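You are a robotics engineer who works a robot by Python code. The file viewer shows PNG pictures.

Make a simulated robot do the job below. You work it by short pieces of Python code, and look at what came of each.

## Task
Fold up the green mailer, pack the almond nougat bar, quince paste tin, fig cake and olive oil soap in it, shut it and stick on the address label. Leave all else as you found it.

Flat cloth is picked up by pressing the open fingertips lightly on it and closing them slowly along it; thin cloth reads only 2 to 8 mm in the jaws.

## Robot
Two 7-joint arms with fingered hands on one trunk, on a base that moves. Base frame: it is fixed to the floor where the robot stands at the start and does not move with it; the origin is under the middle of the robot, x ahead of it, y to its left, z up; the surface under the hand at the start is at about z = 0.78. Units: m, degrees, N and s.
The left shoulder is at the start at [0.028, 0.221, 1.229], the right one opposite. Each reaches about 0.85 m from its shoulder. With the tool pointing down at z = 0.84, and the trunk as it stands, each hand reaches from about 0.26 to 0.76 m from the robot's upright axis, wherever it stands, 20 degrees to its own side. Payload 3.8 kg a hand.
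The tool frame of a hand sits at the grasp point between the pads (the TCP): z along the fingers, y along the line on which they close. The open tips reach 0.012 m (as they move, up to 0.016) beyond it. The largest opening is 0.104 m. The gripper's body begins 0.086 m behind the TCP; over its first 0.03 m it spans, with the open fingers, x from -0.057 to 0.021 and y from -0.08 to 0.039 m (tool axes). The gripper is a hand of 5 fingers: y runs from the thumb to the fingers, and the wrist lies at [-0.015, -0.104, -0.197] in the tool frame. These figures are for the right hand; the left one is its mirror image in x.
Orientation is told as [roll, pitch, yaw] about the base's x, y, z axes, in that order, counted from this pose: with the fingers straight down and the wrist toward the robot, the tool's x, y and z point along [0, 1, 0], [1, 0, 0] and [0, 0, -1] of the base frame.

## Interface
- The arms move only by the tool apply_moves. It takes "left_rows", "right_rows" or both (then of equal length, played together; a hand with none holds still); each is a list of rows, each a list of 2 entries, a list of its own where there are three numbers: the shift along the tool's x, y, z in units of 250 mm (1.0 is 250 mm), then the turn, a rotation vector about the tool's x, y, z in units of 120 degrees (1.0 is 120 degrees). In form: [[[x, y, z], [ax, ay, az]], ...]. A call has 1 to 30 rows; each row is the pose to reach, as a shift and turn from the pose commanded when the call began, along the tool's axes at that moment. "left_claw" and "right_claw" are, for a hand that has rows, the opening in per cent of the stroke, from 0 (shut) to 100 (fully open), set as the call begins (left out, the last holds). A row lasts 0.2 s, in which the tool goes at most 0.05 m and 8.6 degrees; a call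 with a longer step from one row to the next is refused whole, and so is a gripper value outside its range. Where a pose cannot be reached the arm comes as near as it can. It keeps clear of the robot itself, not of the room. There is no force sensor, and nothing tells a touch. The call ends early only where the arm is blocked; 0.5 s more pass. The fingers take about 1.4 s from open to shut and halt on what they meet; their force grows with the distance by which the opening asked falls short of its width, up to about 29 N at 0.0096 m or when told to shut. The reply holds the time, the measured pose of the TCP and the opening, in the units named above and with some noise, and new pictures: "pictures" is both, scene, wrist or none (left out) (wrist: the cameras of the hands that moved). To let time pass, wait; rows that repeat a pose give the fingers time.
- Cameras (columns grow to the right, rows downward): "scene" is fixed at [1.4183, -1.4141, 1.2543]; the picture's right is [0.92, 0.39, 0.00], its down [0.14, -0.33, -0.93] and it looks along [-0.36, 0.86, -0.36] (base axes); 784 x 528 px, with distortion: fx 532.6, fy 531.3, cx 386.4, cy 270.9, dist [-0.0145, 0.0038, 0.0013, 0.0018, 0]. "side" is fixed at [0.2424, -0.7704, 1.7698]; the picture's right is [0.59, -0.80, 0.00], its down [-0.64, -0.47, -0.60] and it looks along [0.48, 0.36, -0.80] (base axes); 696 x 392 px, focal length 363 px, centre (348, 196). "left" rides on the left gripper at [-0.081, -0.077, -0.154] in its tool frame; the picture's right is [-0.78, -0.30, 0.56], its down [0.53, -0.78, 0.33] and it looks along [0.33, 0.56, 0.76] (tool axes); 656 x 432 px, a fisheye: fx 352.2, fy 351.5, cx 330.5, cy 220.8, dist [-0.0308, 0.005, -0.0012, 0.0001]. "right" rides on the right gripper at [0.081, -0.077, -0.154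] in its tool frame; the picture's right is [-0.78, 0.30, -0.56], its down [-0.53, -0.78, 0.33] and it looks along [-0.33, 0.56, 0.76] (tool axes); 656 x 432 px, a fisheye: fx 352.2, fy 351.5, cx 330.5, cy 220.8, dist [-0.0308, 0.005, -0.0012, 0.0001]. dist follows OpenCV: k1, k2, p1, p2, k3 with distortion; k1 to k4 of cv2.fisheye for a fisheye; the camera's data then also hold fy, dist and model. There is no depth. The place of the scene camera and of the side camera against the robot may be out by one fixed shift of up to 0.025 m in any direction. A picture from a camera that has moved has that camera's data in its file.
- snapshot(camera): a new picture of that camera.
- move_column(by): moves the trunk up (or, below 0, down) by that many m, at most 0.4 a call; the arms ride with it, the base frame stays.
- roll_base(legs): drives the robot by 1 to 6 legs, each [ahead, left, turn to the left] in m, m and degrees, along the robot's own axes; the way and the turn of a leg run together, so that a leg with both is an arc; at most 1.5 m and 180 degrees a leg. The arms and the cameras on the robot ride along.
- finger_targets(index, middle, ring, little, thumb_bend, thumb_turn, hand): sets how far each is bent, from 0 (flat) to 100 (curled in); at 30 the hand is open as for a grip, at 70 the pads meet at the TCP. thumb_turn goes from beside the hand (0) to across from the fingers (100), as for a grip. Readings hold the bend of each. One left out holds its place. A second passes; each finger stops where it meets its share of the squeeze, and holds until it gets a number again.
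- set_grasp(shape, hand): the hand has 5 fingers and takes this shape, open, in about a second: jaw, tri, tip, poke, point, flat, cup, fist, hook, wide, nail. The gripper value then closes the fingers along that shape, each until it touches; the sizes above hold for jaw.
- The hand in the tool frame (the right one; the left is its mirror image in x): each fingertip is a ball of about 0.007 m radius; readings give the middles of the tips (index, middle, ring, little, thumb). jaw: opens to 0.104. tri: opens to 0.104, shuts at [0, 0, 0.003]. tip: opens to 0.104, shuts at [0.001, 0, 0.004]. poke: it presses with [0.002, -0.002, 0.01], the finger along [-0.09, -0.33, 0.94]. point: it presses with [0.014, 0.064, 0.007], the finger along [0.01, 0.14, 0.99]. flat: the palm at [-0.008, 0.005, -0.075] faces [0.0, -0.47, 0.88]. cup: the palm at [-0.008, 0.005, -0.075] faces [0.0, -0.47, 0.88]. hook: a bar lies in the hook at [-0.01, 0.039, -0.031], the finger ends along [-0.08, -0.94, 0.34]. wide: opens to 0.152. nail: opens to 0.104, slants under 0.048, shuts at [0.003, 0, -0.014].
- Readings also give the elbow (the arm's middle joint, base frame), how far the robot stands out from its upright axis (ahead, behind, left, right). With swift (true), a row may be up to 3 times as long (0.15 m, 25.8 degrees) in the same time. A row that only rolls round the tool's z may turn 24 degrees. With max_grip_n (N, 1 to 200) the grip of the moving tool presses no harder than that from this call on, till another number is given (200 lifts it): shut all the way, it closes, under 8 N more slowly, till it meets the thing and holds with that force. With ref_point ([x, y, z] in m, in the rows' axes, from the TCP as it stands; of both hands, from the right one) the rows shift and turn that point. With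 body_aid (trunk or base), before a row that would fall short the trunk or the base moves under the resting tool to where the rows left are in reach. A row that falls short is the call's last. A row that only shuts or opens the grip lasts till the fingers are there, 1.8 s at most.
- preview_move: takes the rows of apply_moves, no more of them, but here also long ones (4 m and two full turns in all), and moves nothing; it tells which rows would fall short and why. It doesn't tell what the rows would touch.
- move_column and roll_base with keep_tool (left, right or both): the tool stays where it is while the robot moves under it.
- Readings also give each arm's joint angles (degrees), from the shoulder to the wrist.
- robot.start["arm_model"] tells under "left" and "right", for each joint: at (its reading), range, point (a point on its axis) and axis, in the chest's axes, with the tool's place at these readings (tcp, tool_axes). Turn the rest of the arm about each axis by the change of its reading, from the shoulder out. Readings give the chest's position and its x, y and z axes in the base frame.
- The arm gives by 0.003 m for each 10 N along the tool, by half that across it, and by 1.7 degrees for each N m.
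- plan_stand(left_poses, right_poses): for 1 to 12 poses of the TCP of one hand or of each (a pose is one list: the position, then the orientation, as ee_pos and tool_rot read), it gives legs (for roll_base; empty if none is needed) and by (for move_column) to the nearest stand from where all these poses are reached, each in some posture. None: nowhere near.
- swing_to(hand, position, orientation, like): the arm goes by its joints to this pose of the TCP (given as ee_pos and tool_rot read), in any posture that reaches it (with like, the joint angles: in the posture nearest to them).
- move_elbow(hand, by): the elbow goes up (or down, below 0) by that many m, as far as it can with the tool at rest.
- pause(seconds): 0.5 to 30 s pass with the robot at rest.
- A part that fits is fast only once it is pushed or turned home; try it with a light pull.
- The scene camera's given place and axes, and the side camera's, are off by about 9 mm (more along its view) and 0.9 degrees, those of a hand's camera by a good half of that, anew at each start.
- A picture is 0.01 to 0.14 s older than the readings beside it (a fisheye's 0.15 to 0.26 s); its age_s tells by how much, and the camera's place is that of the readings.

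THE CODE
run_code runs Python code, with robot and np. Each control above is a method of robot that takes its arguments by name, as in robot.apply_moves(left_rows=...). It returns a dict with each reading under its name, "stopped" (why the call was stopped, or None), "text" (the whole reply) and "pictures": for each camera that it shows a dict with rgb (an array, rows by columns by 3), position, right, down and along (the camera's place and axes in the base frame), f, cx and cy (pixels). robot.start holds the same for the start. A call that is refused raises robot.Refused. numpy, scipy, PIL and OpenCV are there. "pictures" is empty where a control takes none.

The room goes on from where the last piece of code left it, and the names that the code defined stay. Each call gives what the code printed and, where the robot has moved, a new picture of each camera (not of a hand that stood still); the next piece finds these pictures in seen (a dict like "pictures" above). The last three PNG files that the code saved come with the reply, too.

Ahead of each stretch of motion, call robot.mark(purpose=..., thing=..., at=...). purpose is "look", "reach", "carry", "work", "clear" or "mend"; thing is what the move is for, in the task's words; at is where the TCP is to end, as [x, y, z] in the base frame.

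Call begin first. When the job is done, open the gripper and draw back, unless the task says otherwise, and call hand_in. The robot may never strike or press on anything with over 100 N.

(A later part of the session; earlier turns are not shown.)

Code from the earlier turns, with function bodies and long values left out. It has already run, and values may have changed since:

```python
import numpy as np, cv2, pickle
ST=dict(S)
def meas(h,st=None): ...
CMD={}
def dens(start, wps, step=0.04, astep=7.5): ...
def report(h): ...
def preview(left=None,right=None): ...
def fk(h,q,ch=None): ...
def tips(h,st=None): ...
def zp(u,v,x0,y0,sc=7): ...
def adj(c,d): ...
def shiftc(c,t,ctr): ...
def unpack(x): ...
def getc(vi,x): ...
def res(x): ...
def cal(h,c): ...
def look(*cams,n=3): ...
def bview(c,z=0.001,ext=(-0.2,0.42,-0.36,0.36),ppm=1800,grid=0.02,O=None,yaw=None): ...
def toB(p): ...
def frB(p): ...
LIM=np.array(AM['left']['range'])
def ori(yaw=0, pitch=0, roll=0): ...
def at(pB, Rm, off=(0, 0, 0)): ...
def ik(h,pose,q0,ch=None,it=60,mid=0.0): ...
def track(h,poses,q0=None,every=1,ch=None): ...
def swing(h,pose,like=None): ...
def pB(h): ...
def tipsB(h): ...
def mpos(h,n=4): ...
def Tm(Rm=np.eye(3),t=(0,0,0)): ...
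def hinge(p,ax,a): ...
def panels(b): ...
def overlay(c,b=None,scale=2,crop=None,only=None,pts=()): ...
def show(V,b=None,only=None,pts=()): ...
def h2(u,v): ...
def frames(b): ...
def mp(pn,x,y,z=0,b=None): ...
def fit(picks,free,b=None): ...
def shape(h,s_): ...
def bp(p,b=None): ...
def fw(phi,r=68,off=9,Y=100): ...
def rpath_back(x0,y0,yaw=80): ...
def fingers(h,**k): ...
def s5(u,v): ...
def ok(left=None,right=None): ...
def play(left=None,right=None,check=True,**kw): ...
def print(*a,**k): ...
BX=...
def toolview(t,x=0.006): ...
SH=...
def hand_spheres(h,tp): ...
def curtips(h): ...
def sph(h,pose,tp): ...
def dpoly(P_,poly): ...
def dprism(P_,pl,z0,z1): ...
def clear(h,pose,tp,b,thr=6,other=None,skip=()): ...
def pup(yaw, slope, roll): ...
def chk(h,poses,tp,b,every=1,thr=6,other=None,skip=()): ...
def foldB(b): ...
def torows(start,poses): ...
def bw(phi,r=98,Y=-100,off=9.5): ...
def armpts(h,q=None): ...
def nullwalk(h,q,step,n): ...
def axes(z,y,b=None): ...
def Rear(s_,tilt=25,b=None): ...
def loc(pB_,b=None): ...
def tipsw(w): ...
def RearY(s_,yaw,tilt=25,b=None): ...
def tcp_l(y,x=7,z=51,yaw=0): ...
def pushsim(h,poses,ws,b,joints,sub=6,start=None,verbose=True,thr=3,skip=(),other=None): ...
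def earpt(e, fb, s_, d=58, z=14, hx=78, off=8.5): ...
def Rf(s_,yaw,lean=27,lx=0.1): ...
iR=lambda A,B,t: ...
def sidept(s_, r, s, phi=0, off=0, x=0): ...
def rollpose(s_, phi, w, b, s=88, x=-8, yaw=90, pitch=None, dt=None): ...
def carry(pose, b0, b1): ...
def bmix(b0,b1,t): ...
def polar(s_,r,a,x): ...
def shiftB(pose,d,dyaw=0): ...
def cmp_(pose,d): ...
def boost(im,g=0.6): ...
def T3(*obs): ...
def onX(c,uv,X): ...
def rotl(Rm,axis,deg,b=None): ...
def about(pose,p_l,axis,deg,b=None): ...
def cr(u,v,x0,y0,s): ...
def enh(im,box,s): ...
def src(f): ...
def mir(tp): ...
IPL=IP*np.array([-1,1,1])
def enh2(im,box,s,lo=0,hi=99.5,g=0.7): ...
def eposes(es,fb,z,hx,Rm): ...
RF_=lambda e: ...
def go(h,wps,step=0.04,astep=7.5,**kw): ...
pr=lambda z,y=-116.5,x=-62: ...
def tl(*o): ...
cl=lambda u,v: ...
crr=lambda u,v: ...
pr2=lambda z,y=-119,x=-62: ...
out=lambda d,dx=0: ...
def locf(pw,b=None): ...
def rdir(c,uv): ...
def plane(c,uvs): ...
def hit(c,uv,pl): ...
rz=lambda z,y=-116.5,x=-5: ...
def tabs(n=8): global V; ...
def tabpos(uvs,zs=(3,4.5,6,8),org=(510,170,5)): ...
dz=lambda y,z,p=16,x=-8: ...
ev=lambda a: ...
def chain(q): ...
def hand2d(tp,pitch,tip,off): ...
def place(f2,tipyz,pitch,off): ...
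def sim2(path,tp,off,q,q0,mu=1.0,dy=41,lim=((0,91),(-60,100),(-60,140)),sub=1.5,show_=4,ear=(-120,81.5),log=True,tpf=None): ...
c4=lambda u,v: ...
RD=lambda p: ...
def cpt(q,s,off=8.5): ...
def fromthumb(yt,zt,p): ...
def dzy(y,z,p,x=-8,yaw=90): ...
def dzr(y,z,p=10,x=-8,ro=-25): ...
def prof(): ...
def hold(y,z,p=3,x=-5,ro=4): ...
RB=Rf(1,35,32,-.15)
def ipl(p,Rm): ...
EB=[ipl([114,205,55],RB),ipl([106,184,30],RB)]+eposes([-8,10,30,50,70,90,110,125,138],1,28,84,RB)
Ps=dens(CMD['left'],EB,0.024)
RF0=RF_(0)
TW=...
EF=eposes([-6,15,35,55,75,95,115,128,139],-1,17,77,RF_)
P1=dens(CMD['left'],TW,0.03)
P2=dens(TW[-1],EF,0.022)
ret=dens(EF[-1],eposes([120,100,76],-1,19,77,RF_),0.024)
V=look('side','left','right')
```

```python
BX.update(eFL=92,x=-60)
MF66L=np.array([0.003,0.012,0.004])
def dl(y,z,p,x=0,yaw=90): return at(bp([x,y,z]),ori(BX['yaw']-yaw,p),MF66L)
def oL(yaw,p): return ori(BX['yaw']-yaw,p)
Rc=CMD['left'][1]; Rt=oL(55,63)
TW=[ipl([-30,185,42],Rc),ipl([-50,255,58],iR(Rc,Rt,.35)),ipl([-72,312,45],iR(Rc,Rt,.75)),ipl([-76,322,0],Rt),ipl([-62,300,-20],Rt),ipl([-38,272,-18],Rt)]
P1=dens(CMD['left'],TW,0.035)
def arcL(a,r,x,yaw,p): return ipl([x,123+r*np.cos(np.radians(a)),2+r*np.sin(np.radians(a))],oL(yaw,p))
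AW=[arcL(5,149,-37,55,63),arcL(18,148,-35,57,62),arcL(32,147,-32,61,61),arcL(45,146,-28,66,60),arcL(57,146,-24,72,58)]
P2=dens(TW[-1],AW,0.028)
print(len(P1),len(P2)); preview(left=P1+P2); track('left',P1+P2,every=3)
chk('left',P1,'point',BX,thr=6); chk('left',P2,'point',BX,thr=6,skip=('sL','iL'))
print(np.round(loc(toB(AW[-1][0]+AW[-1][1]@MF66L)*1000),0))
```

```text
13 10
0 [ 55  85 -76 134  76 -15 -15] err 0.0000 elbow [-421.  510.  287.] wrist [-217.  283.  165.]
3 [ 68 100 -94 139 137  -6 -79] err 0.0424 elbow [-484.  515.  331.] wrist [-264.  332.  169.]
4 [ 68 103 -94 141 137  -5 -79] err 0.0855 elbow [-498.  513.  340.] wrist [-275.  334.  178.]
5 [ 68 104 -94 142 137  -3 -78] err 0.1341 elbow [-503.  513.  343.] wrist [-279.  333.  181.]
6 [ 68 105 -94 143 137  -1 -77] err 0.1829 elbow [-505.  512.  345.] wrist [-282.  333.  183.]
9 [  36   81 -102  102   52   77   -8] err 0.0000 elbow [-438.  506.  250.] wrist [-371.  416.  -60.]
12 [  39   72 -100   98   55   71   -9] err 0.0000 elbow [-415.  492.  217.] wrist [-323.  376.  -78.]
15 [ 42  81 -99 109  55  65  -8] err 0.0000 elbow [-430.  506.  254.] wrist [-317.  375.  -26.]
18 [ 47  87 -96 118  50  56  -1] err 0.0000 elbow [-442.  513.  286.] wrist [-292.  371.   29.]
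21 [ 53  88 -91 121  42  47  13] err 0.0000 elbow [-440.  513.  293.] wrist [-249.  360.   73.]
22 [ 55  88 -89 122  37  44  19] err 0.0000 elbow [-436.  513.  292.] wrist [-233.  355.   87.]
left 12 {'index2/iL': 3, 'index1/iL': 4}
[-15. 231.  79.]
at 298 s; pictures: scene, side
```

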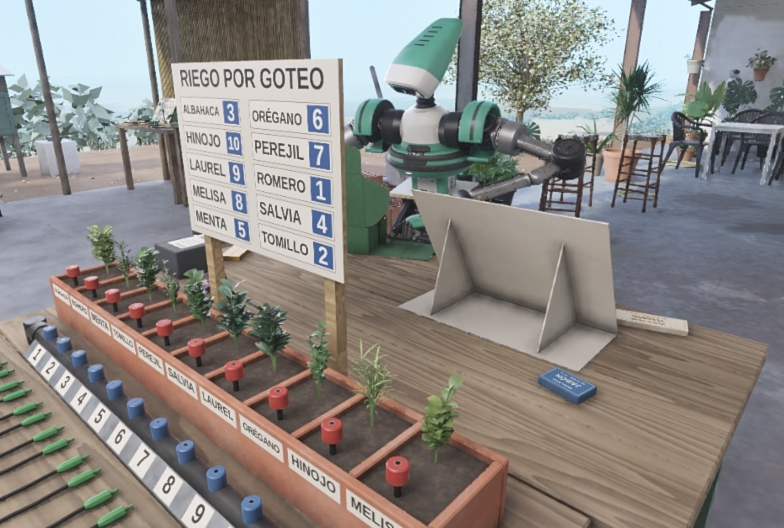

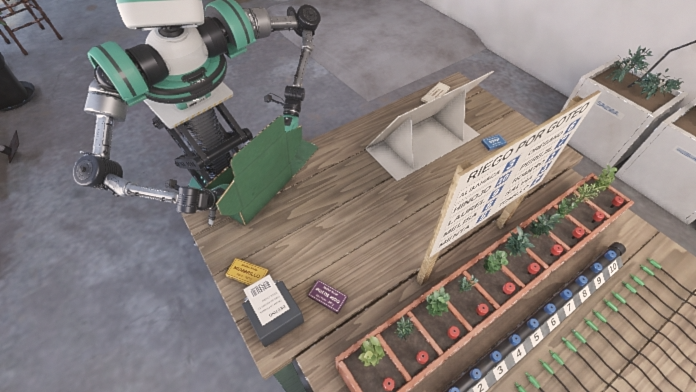

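```python
q0=np.array(ST['left_joint angles'],float)
q1=np.array([36,81,-102,102,52,77,-8.])
pz=fk('left',q0); print(np.round((pz[0]-meas('left')[0])*1000,1))
for t in np.linspace(0,1,9):
    p=fk('left',q0+(q1-q0)*t)
    print(round(t,2),np.round(loc(toB(p[0]+p[1]@IPL)*1000),0),clear('left',p,SH['point'],BX,thr=8))
# same orientations, own tip path
tp_=[(-27,165,36),(-33,195,50),(-42,230,58),(-52,265,56),(-62,298,44),(-70,320,24),(-76,324,2),(-70,312,-16)]
ts=[.08,.2,.34,.5,.66,.8,.92,1]
TW=[ipl(p,fk('left',q0+(q1-q0)*t)[1]) for p,t in zip(tp_,ts)]
TW[-1]=ipl(tp_[-1],Rt); TW+=[ipl([-56,294,-22],Rt),ipl([-38,272,-19],Rt)]
P1=dens(CMD['left'],TW,0.04,8.4)
print(len(P1)); preview(left=P1); track('left',P1,every=1); chk('left',P1,'point',BX,thr=6)
```

```text
[1.6 0.1 0.2]
0.0 [-20. 142.  17.] {'indexT/sL': 6}
0.12 [ -9. 148.   9.] {'indexT/sL': -2, 'thumb2/sL': 0, 'indexT/table': 1, 'thumb2/iL': 2, 'index2/sL': 4, 'thumb1/iL': 4, 'index2/table': 7}
0.25 [ -2. 161.   2.] {'thumb1/iL': -13, 'thumb2/iL': -11, 'thumb2/sL': -8, 'indexT/sL': -8, 'indexT/table': -7, 'index2/sL': -4, 'ring2/iL': -3, 'ring1/iL': -3, 'index2/table': -1, 'ring2/table': -1, 'ring1/table': -1, 'middle2/iL': 0, 'middleT/iL': 0, 'thumbT/sL': 1, 'middle1/sL': 2, 'middle2/sL': 2, 'middle1/iL': 3, 'thumb2/table': 3, 'middle2/table': 4, 'thumbT/table': 4, 'littleT/iL': 5, 'ringT/iL': 5, 'little2/iL': 5, 'middle1/table': 5, 'little1/iL': 6, 'ring2/sL': 7, 'ring1/sL': 7}
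0.38 [  0. 179.  -4.] {'thumb1/iL': -13, 'indexT/table': -13, 'ring2/table': -12, 'ring1/table': -12, 'middle2/iL': -10, 'middle1/iL': -9, 'little2/iL': -9, 'ring1/iL': -9, 'index2/table': -8, 'index2/sL': -7, 'ring2/iL': -7, 'thumbT/iL': -7, 'ringT/iL': -7, 'little1/iL': -7, 'middle2/table': -7, 'littleT/iL': -6, 'middle1/table': -6, 'little2/table': -6, 'little1/table': -4, 'thumb2/iL': -3, 'thumbT/sL': -2, 'indexT/sL': -2, 'middleT/iL': -2, 'thumbT/table': 3, 'thumb2/sL': 4, 'thumb2/table': 7}
0.5 [ -3. 201.  -9.] {'indexT/table': -18, 'index2/table': -13, 'index2/iL': -9, 'little1/iL': -9, 'ring1/iL': -9, 'middle1/iL': -8, 'ring2/table': -6, 'ring1/table': -6, 'little1/table': -5, 'little2/table': -5, 'index2/sL': -4, 'middle2/iL': -3, 'little2/iL': -3, 'middle1/table': -1, 'middle2/table': -1, 'index1/iL': 1, 'thumb1/iL': 1, 'palm/iL': 2, 'thumbT/iL': 2, 'indexT/sL': 3, 'ring2/iL': 3, 'thumb2/iL': 6}
0.62 [-13. 228. -11.] {'middle1/iL': -10, 'index2/iL': -10, 'index1/iL': -4, 'indexT/table': -1, 'ring1/iL': 0, 'palm/iL': 2, 'middle2/iL': 3, 'index2/table': 4, 'indexT/iL': 6}
0.75 [-28. 257. -11.] {'index2/iL': -10, 'index1/iL': -7, 'indexT/iL': 5}
0.88 [-49. 289.  -7.] {'index2/iL': -2, 'indexT/iL': 1}
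1.0 [-75. 323.   1.] {}
10
0 [ 53  86 -77 134  76  -8 -16] err 0.0001 elbow [-428.  512.  291.] wrist [-229.  289.  154.]
1 [ 36  94 -66 135  36   7  24] err 0.0003 elbow [-452.  516.  323.] wrist [-256.  321.  144.]
2 [ 46 100 -84 134  47  21   9] err 0.0001 elbow [-475.  515.  342.] wrist [-288.  354.  124.]
3 [ 45 102 -91 130  49  37   3] err 0.0000 elbow [-482.  514.  346.] wrist [-320.  384.   91.]
4 [ 42  99 -97 122  49  52  -1] err 0.0001 elbow [-475.  516.  332.] wrist [-347.  409.   48.]
5 [  40   92 -101  113   50   64   -4] err 0.0001 elbow [-461.  515.  303.] wrist [-364.  424.    2.]
6 [  38   84 -104  105   52   73   -7] err 0.0000 elbow [-444.  510.  267.] wrist [-372.  422.  -42.]
7 [  38   77 -104   98   53   77   -8] err 0.0000 elbow [-429.  500.  234.] wrist [-363.  408.  -76.]
8 [  39   74 -103   97   55   75   -9] err 0.0000 elbow [-420.  495.  222.] wrist [-345.  393.  -82.]
9 [  40   72 -102   98   56   71   -9] err 0.0000 elbow [-412.  491.  216.] wrist [-323.  376.  -79.]
left 9 {'index2/iL': 4, 'index1/iL': 5}
at 298 s; pictures: scene, side
```

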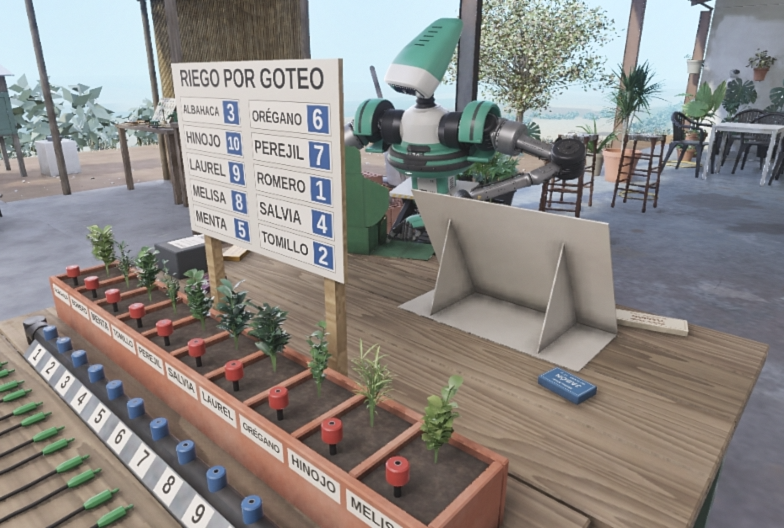

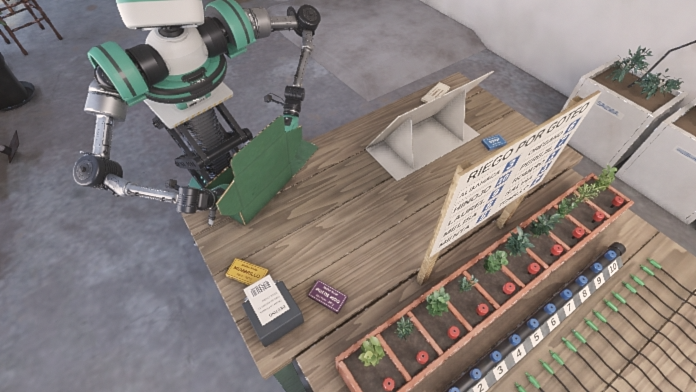

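```python
P1=dens(CMD['left'],TW,0.03,7)
robot.mark(purpose='reach',thing='green mailer: left side flap',at=[float(v) for v in TW[-1][0]])
r=play(left=P1)
print([np.round(loc(t),1).tolist() for t in tipsB('left')])
V=look('side','left','right')
show(V,BX)
```

```text
left t=303.1 pos [0.9804 0.0193 0.7017] err mm [-0.8 -1.1 -2.3] ang 0.1 w 0.0 q [-23.1, 12.2, 15.7, 97.4, 134.1, -65.0, -120.9]
[[-37.6, 272.6, -21.8], [-65.5, 353.7, -57.4], [-56.8, 366.5, -56.1], [-48.7, 377.0, -54.8], [-63.7, 301.0, -37.2]]
at 303 s; pictures: scene, left, side, a.png, b.png, c.png
```

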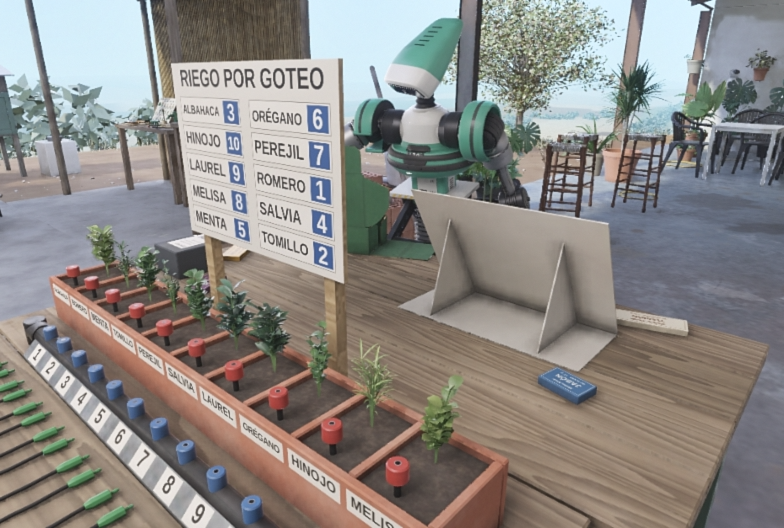

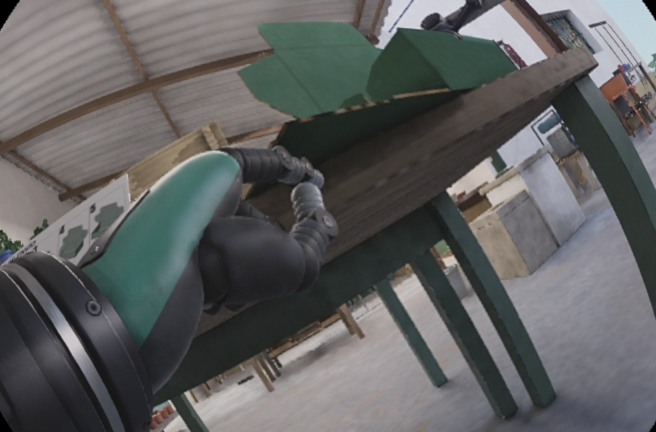

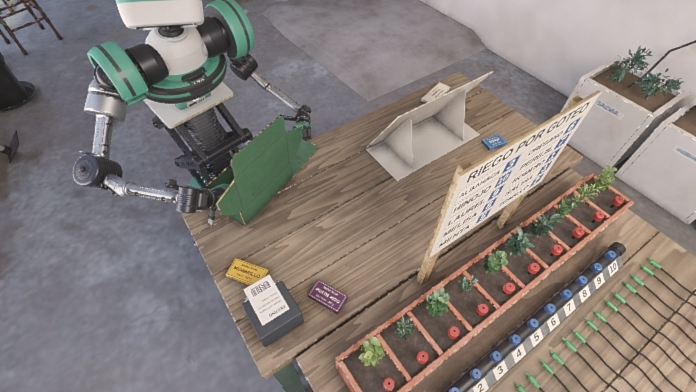

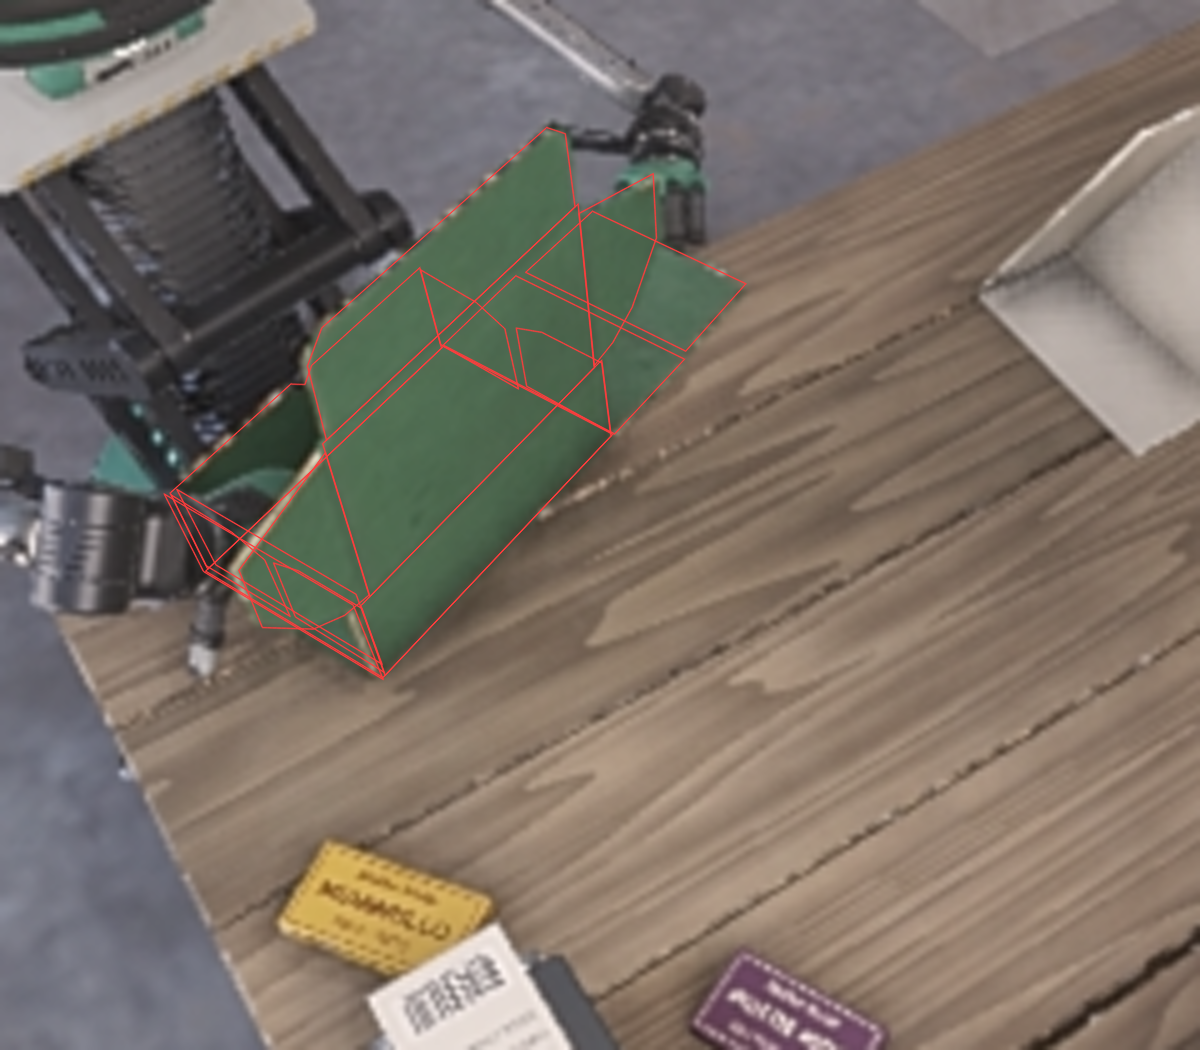

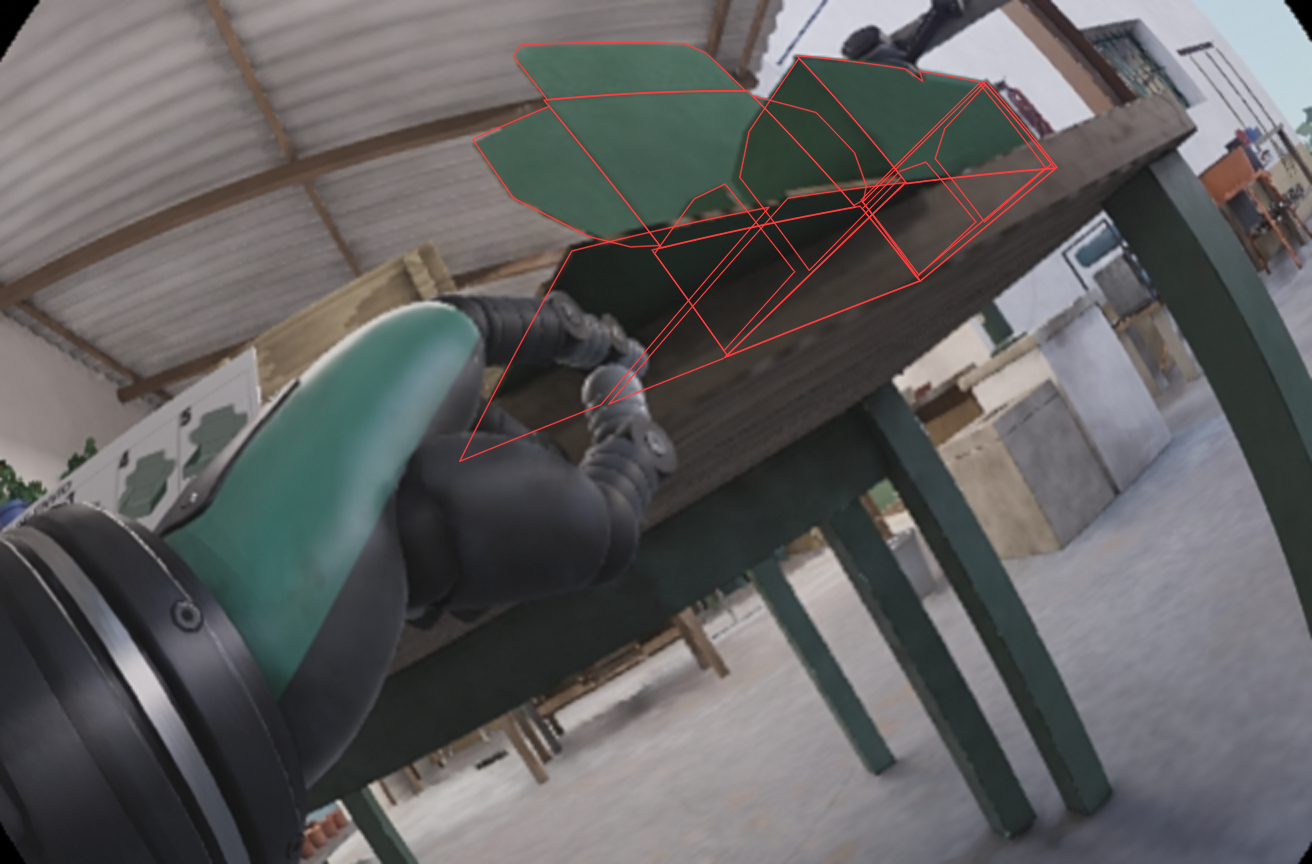

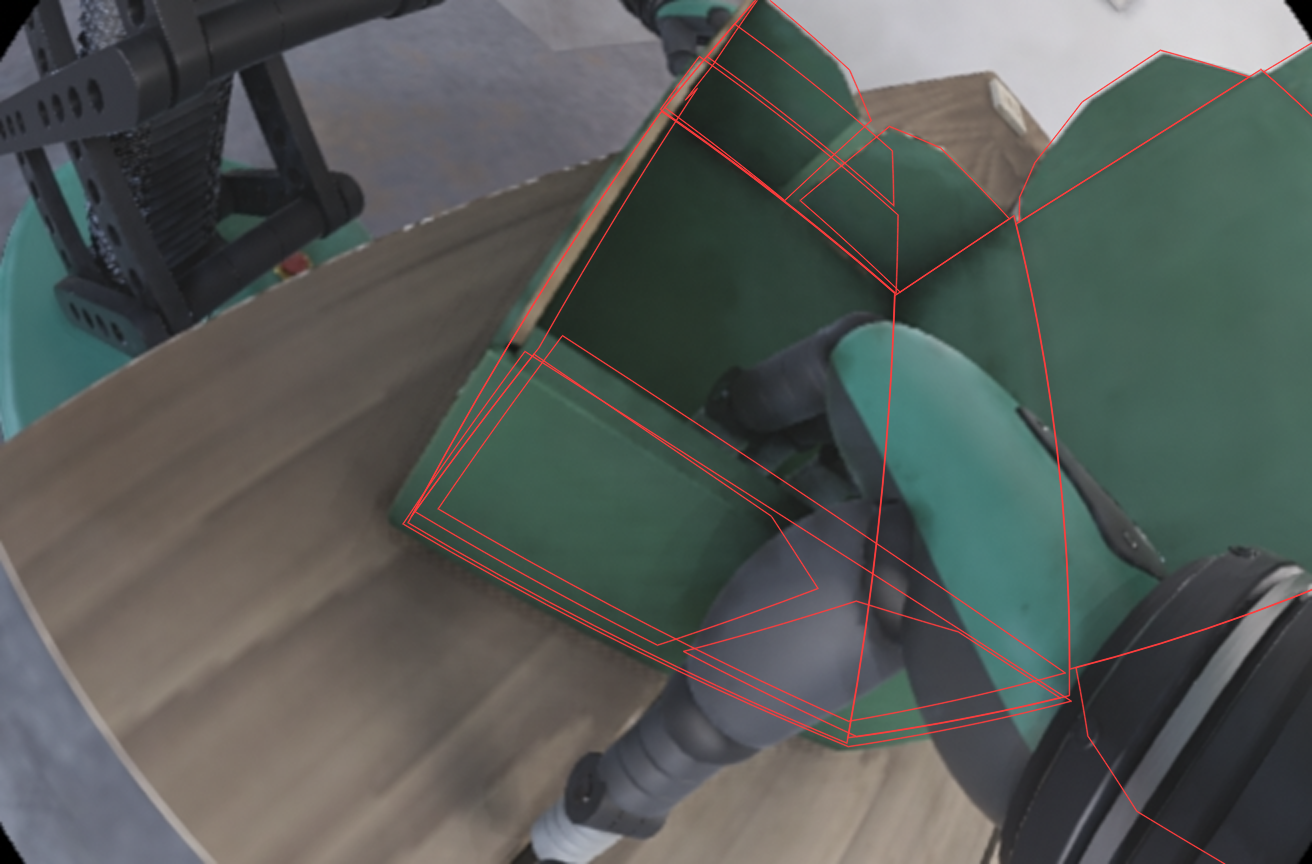

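```python
def ft(yt,zt,p):
    y,z,_=fromthumb(-yt,zt,p); return (-y,z,p)
IX66L=np.array([-0.006,0.0115,0.004])
def dlr(y,z,p=10,x=-8,ro=-25):
    return about(at(bp([x,y,z]),oL(90,p),IX66L),[x,y,z],[0,1,0],ro)
WL1=[dl(190,106,58,-10,80),dl(150,116,58,-4,87),dl(*ft(135,66,57),0,90)]
WL2=[dl(*ft(129,66,55)),dl(*ft(128.5,63,45)),dl(*ft(128.5,60,38)),dl(*ft(129.5,54,30)),dl(*ft(130,43,19)),dl(*ft(130.5,35,13))]
WL3=[dl(84,38,11),dl(95,30,9),dlr(108,24,10,-8,-25),dlr(110,12,10,-8,-25)]
allw=AW+WL1+WL2+WL3
preview(left=allw)
track('left',dens(CMD['left'],allw,0.03,7),every=3)
print(LIM['left'] if isinstance(LIM,dict) else LIM)
```

```text
0 [ -25   13   16  102  134  -63 -119] err 0.0000 elbow [-609.  293.   77.] wrist [-322.  376.  -62.]
3 [ -28   16   18  112  133  -58 -111] err 0.0000 elbow [-620.  310.   89.] wrist [-312.  375.   -7.]
6 [ -26   23   16  119  131  -54 -101] err 0.0000 elbow [-603.  345.   94.] wrist [-278.  368.   44.]
9 [-19  33  11 121 128 -52 -91] err 0.0000 elbow [-561.  384.   97.] wrist [-233.  355.   87.]
12 [ -1  38  -2 118 127 -52 -83] err 0.0000 elbow [-484.  401.   91.] wrist [-168.  314.  119.]
15 [ 15  35 -17 112 121 -52 -78] err 0.0000 elbow [-421.  383.   82.] wrist [-121.  256.  127.]
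18 [ 24  42 -25 115 109 -47 -62] err 0.0000 elbow [-390.  406.  107.] wrist [-116.  233.  164.]
21 [ 36  45 -37 116  93 -49 -43] err 0.0000 elbow [-351.  415.  135.] wrist [-109.  202.  199.]
24 [ 48  41 -47 114  77 -60 -27] err 0.0000 elbow [-310.  397.  147.] wrist [-98. 155. 218.]
27 [ 46  46 -48 119  71 -58 -28] err 0.0000 elbow [-326.  416.  153.] wrist [-120.  164.  210.]
30 [ 38  52 -49 129  49 -48 -26] err 0.0000 elbow [-358.  437.  155.] wrist [-178.  164.  194.]
31 [ 37  52 -50 128  49 -46 -27] err 0.0000 elbow [-362.  438.  154.] wrist [-179.  166.  182.]
[[ -66.  170.]
 [ -23.  147.]
 [-147.  147.]
 [   2.  144.]
 [-164.  164.]
 [-115.  115.]
 [-172.  172.]]
at 303 s; pictures: scene, side
```

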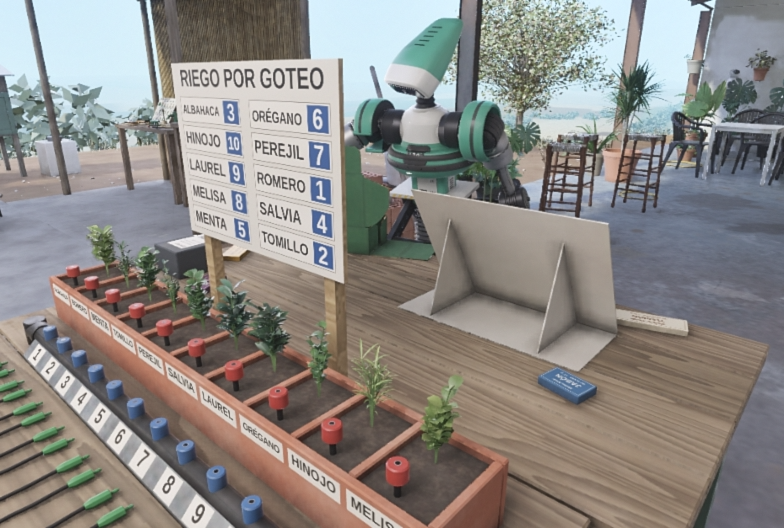

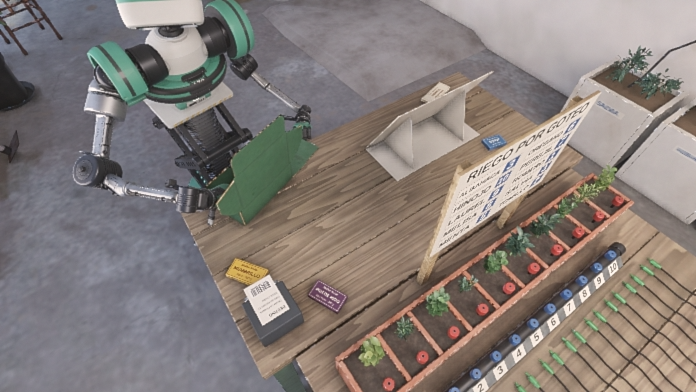

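```python
robot.mark(purpose='work',thing='green mailer: raise the left side wall',at=[float(v) for v in WL1[-1][0]])
r=go('left',AW,0.026)
r=fingers('left',index=66,middle=66,ring=66,little=62,thumb_bend=42,thumb_turn=100)
print([np.round(loc(t),1).tolist() for t in tipsB('left')]); report('right')
BX.update(sL=30,iL=30)
V=look('side','left','right')
show(V,BX)
```

```text
left t=305.6 pos [ 0.9183 -0.0052  0.8487] err mm [-0.1  1.7 -1.5] ang 0.1 w 0.0961 q [-18.8, 32.6, 11.5, 121.3, 128.2, -51.6, -90.9]
[53.0, 79.0, 79.0, 79.0, 40.0, 100.0] [[-0.0001, 0.0293, 0.0043], [0.0093, 0.0002, -0.0197], [0.0262, -0.0023, -0.0236], [0.0402, -0.0013, -0.0333], [-0.0006, -0.0435, 0.0036]]
[[-13.6, 222.3, 91.3], [-15.9, 259.3, 79.4], [-1.2, 268.9, 79.4], [9.8, 280.6, 85.4], [-26.2, 259.5, 30.0]]
right t=307.7 pos [ 0.5787 -0.0421  0.7927] err mm [ 1.9 -1.5  6.5] ang 0.7 w 0.084 q [53.7, 45.7, -42.9, 89.1, 98.2, -88.2, -71.1]
at 308 s; pictures: scene, left, side, a.png, b.png, c.png
```

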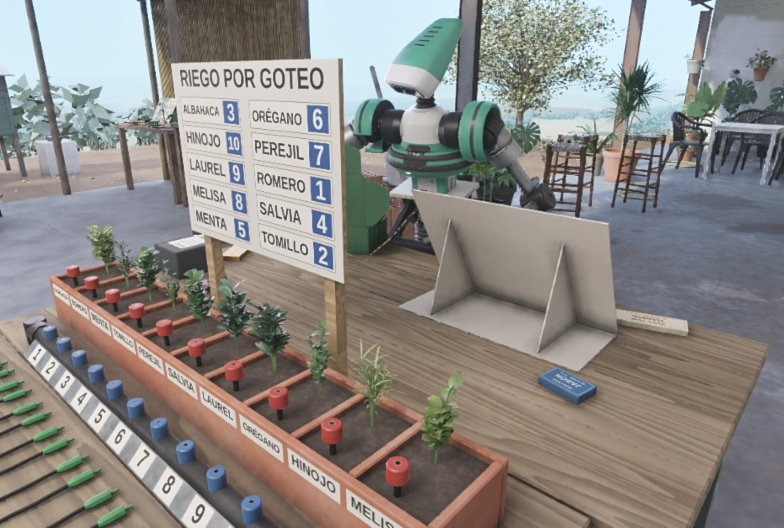

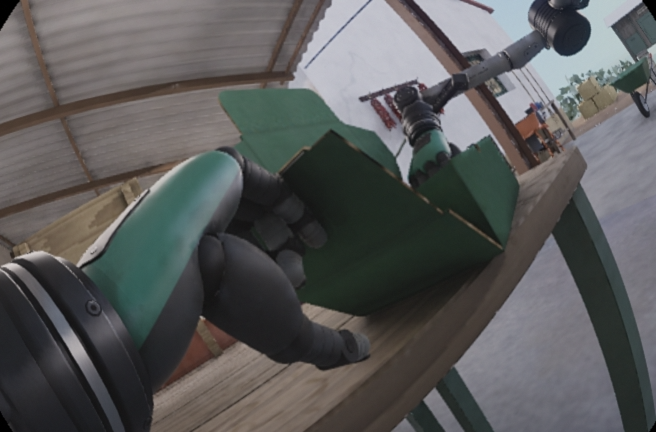

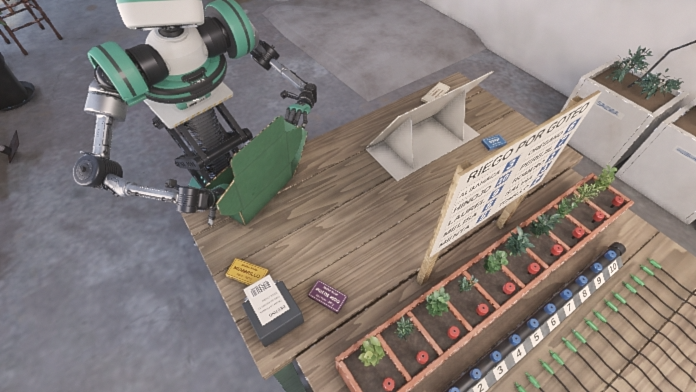

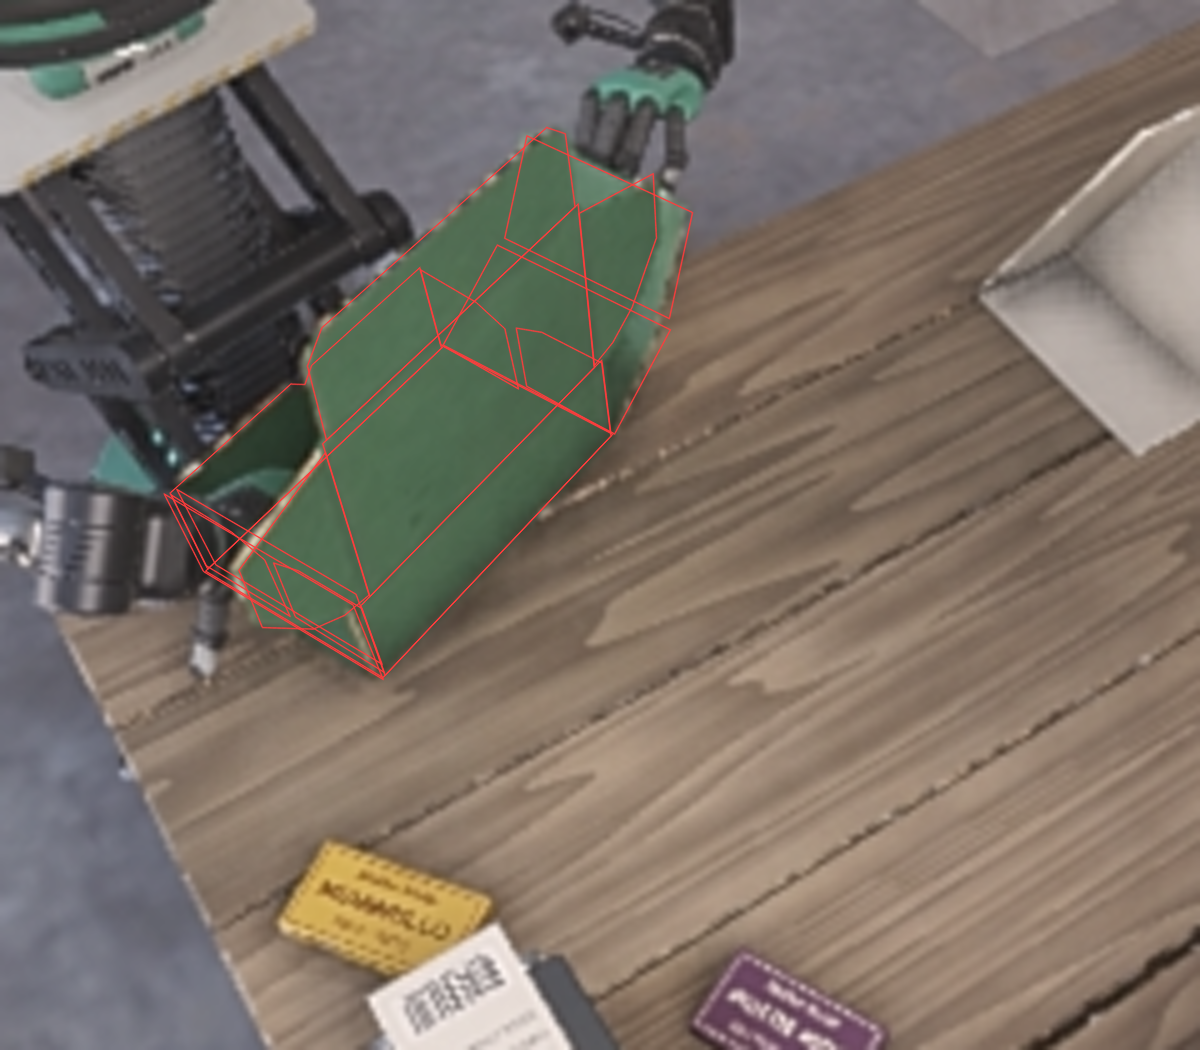

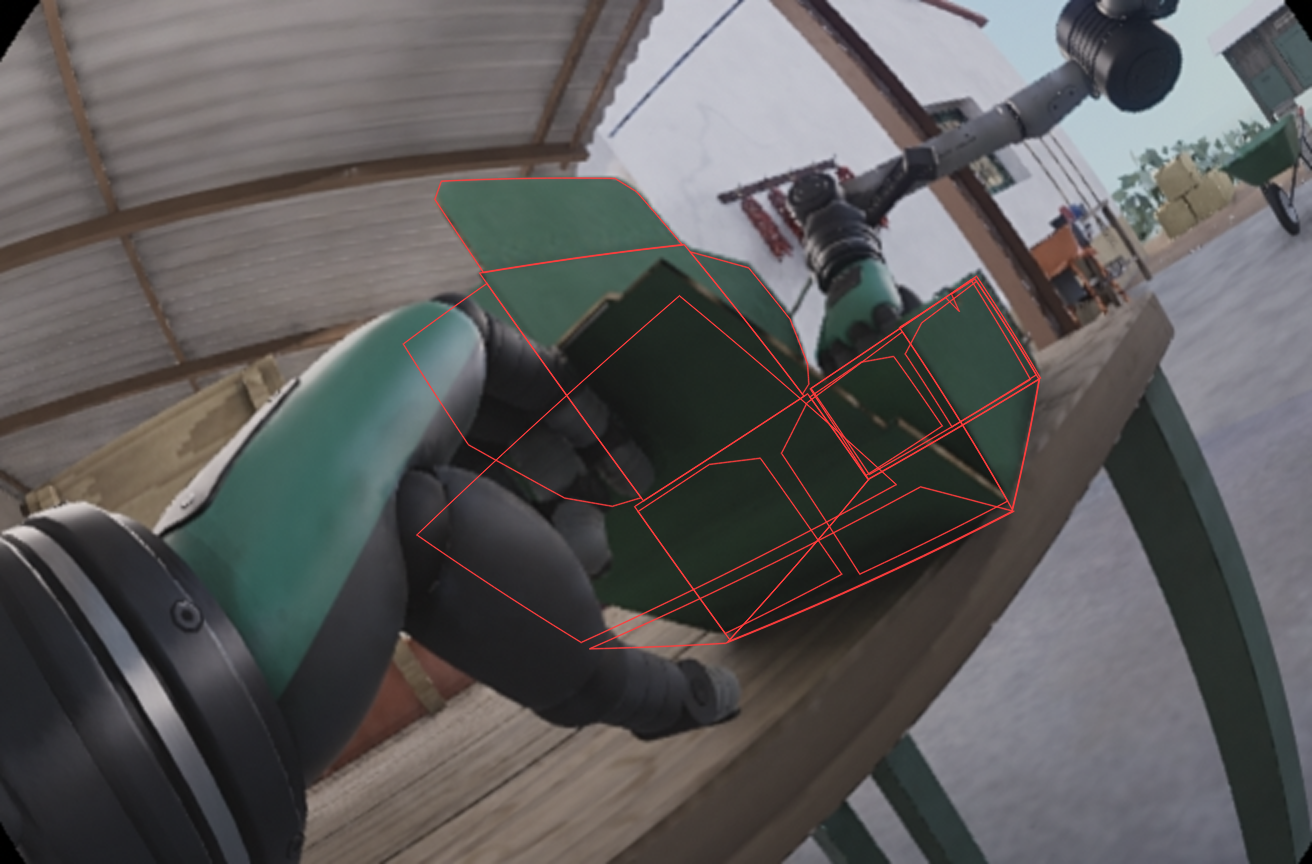

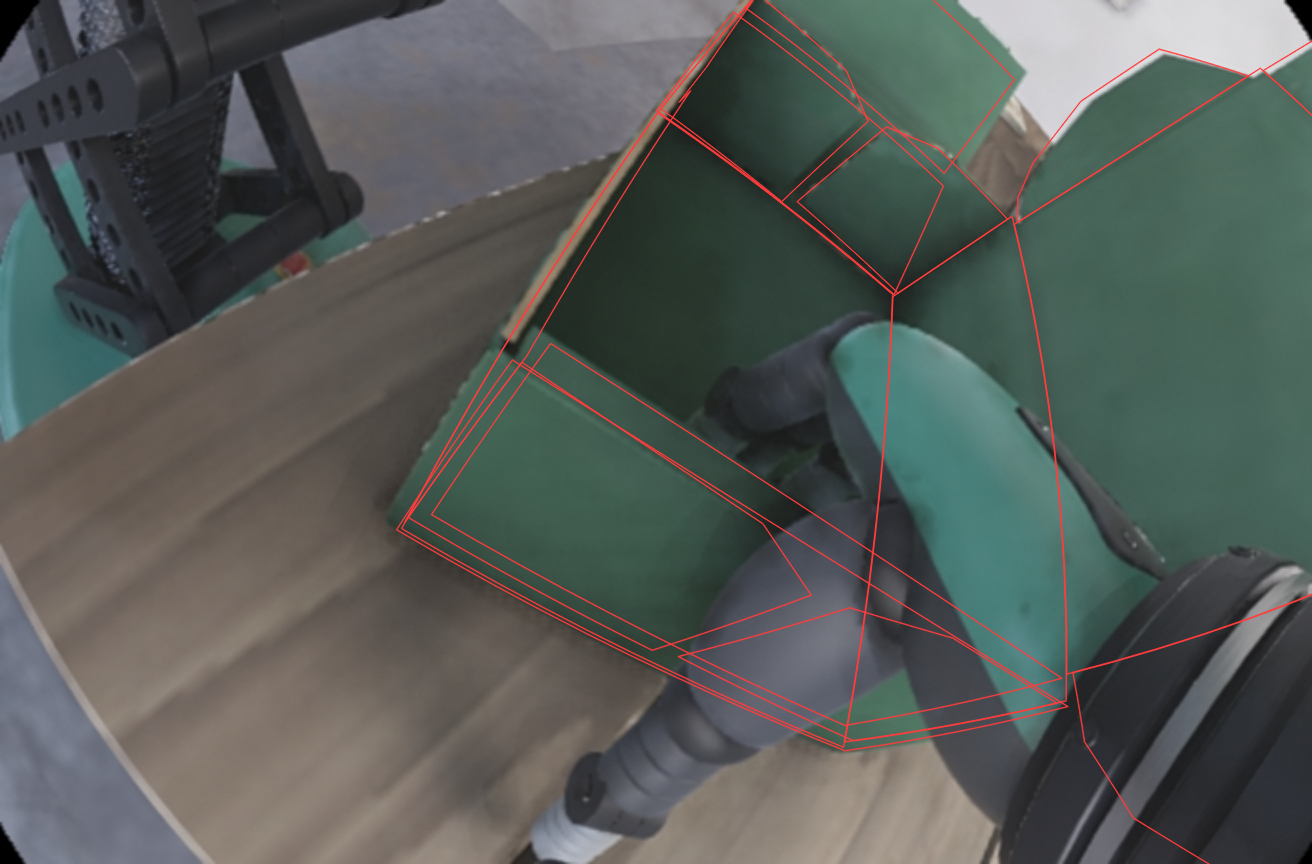

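```python
r=go('left',WL1,0.02)
print(ST['left_bend']); print(curtips('left'))
print([np.round(loc(t),1).tolist() for t in tipsB('left')]); report('right')
BX.update(sL=86,iL=68)
V=look('side','left','right')
show(V,BX)
```

```text
left t=310.2 pos [ 0.7953 -0.0366  0.8871] err mm [ 2.2 -1.4  0.5] ang 0.2 w 0.051 q [14.9, 34.8, -16.1, 111.4, 121.2, -52.1, -77.9]
[60.0, 70.0, 66.0, 62.0, 44.0, 99.0]
[[  0.1  21.6   3.3]
 [-10.9   8.5   1.7]
 [-27.2  13.2  -0.2]
 [-50.2  16.4 -12.4]
 [ -0.4 -44.    2.8]]
[[-1.6, 99.8, 124.5], [9.4, 108.2, 114.3], [25.7, 107.3, 119.4], [48.7, 115.7, 128.7], [-0.9, 135.7, 69.6]]
right t=310.2 pos [ 0.5784 -0.0418  0.7928] err mm [ 1.6 -1.2  6.6] ang 0.7 w 0.0829 q [53.7, 45.7, -42.9, 89.0, 98.2, -88.3, -71.1]
at 311 s; pictures: scene, left, side, a.png, b.png, c.png
```

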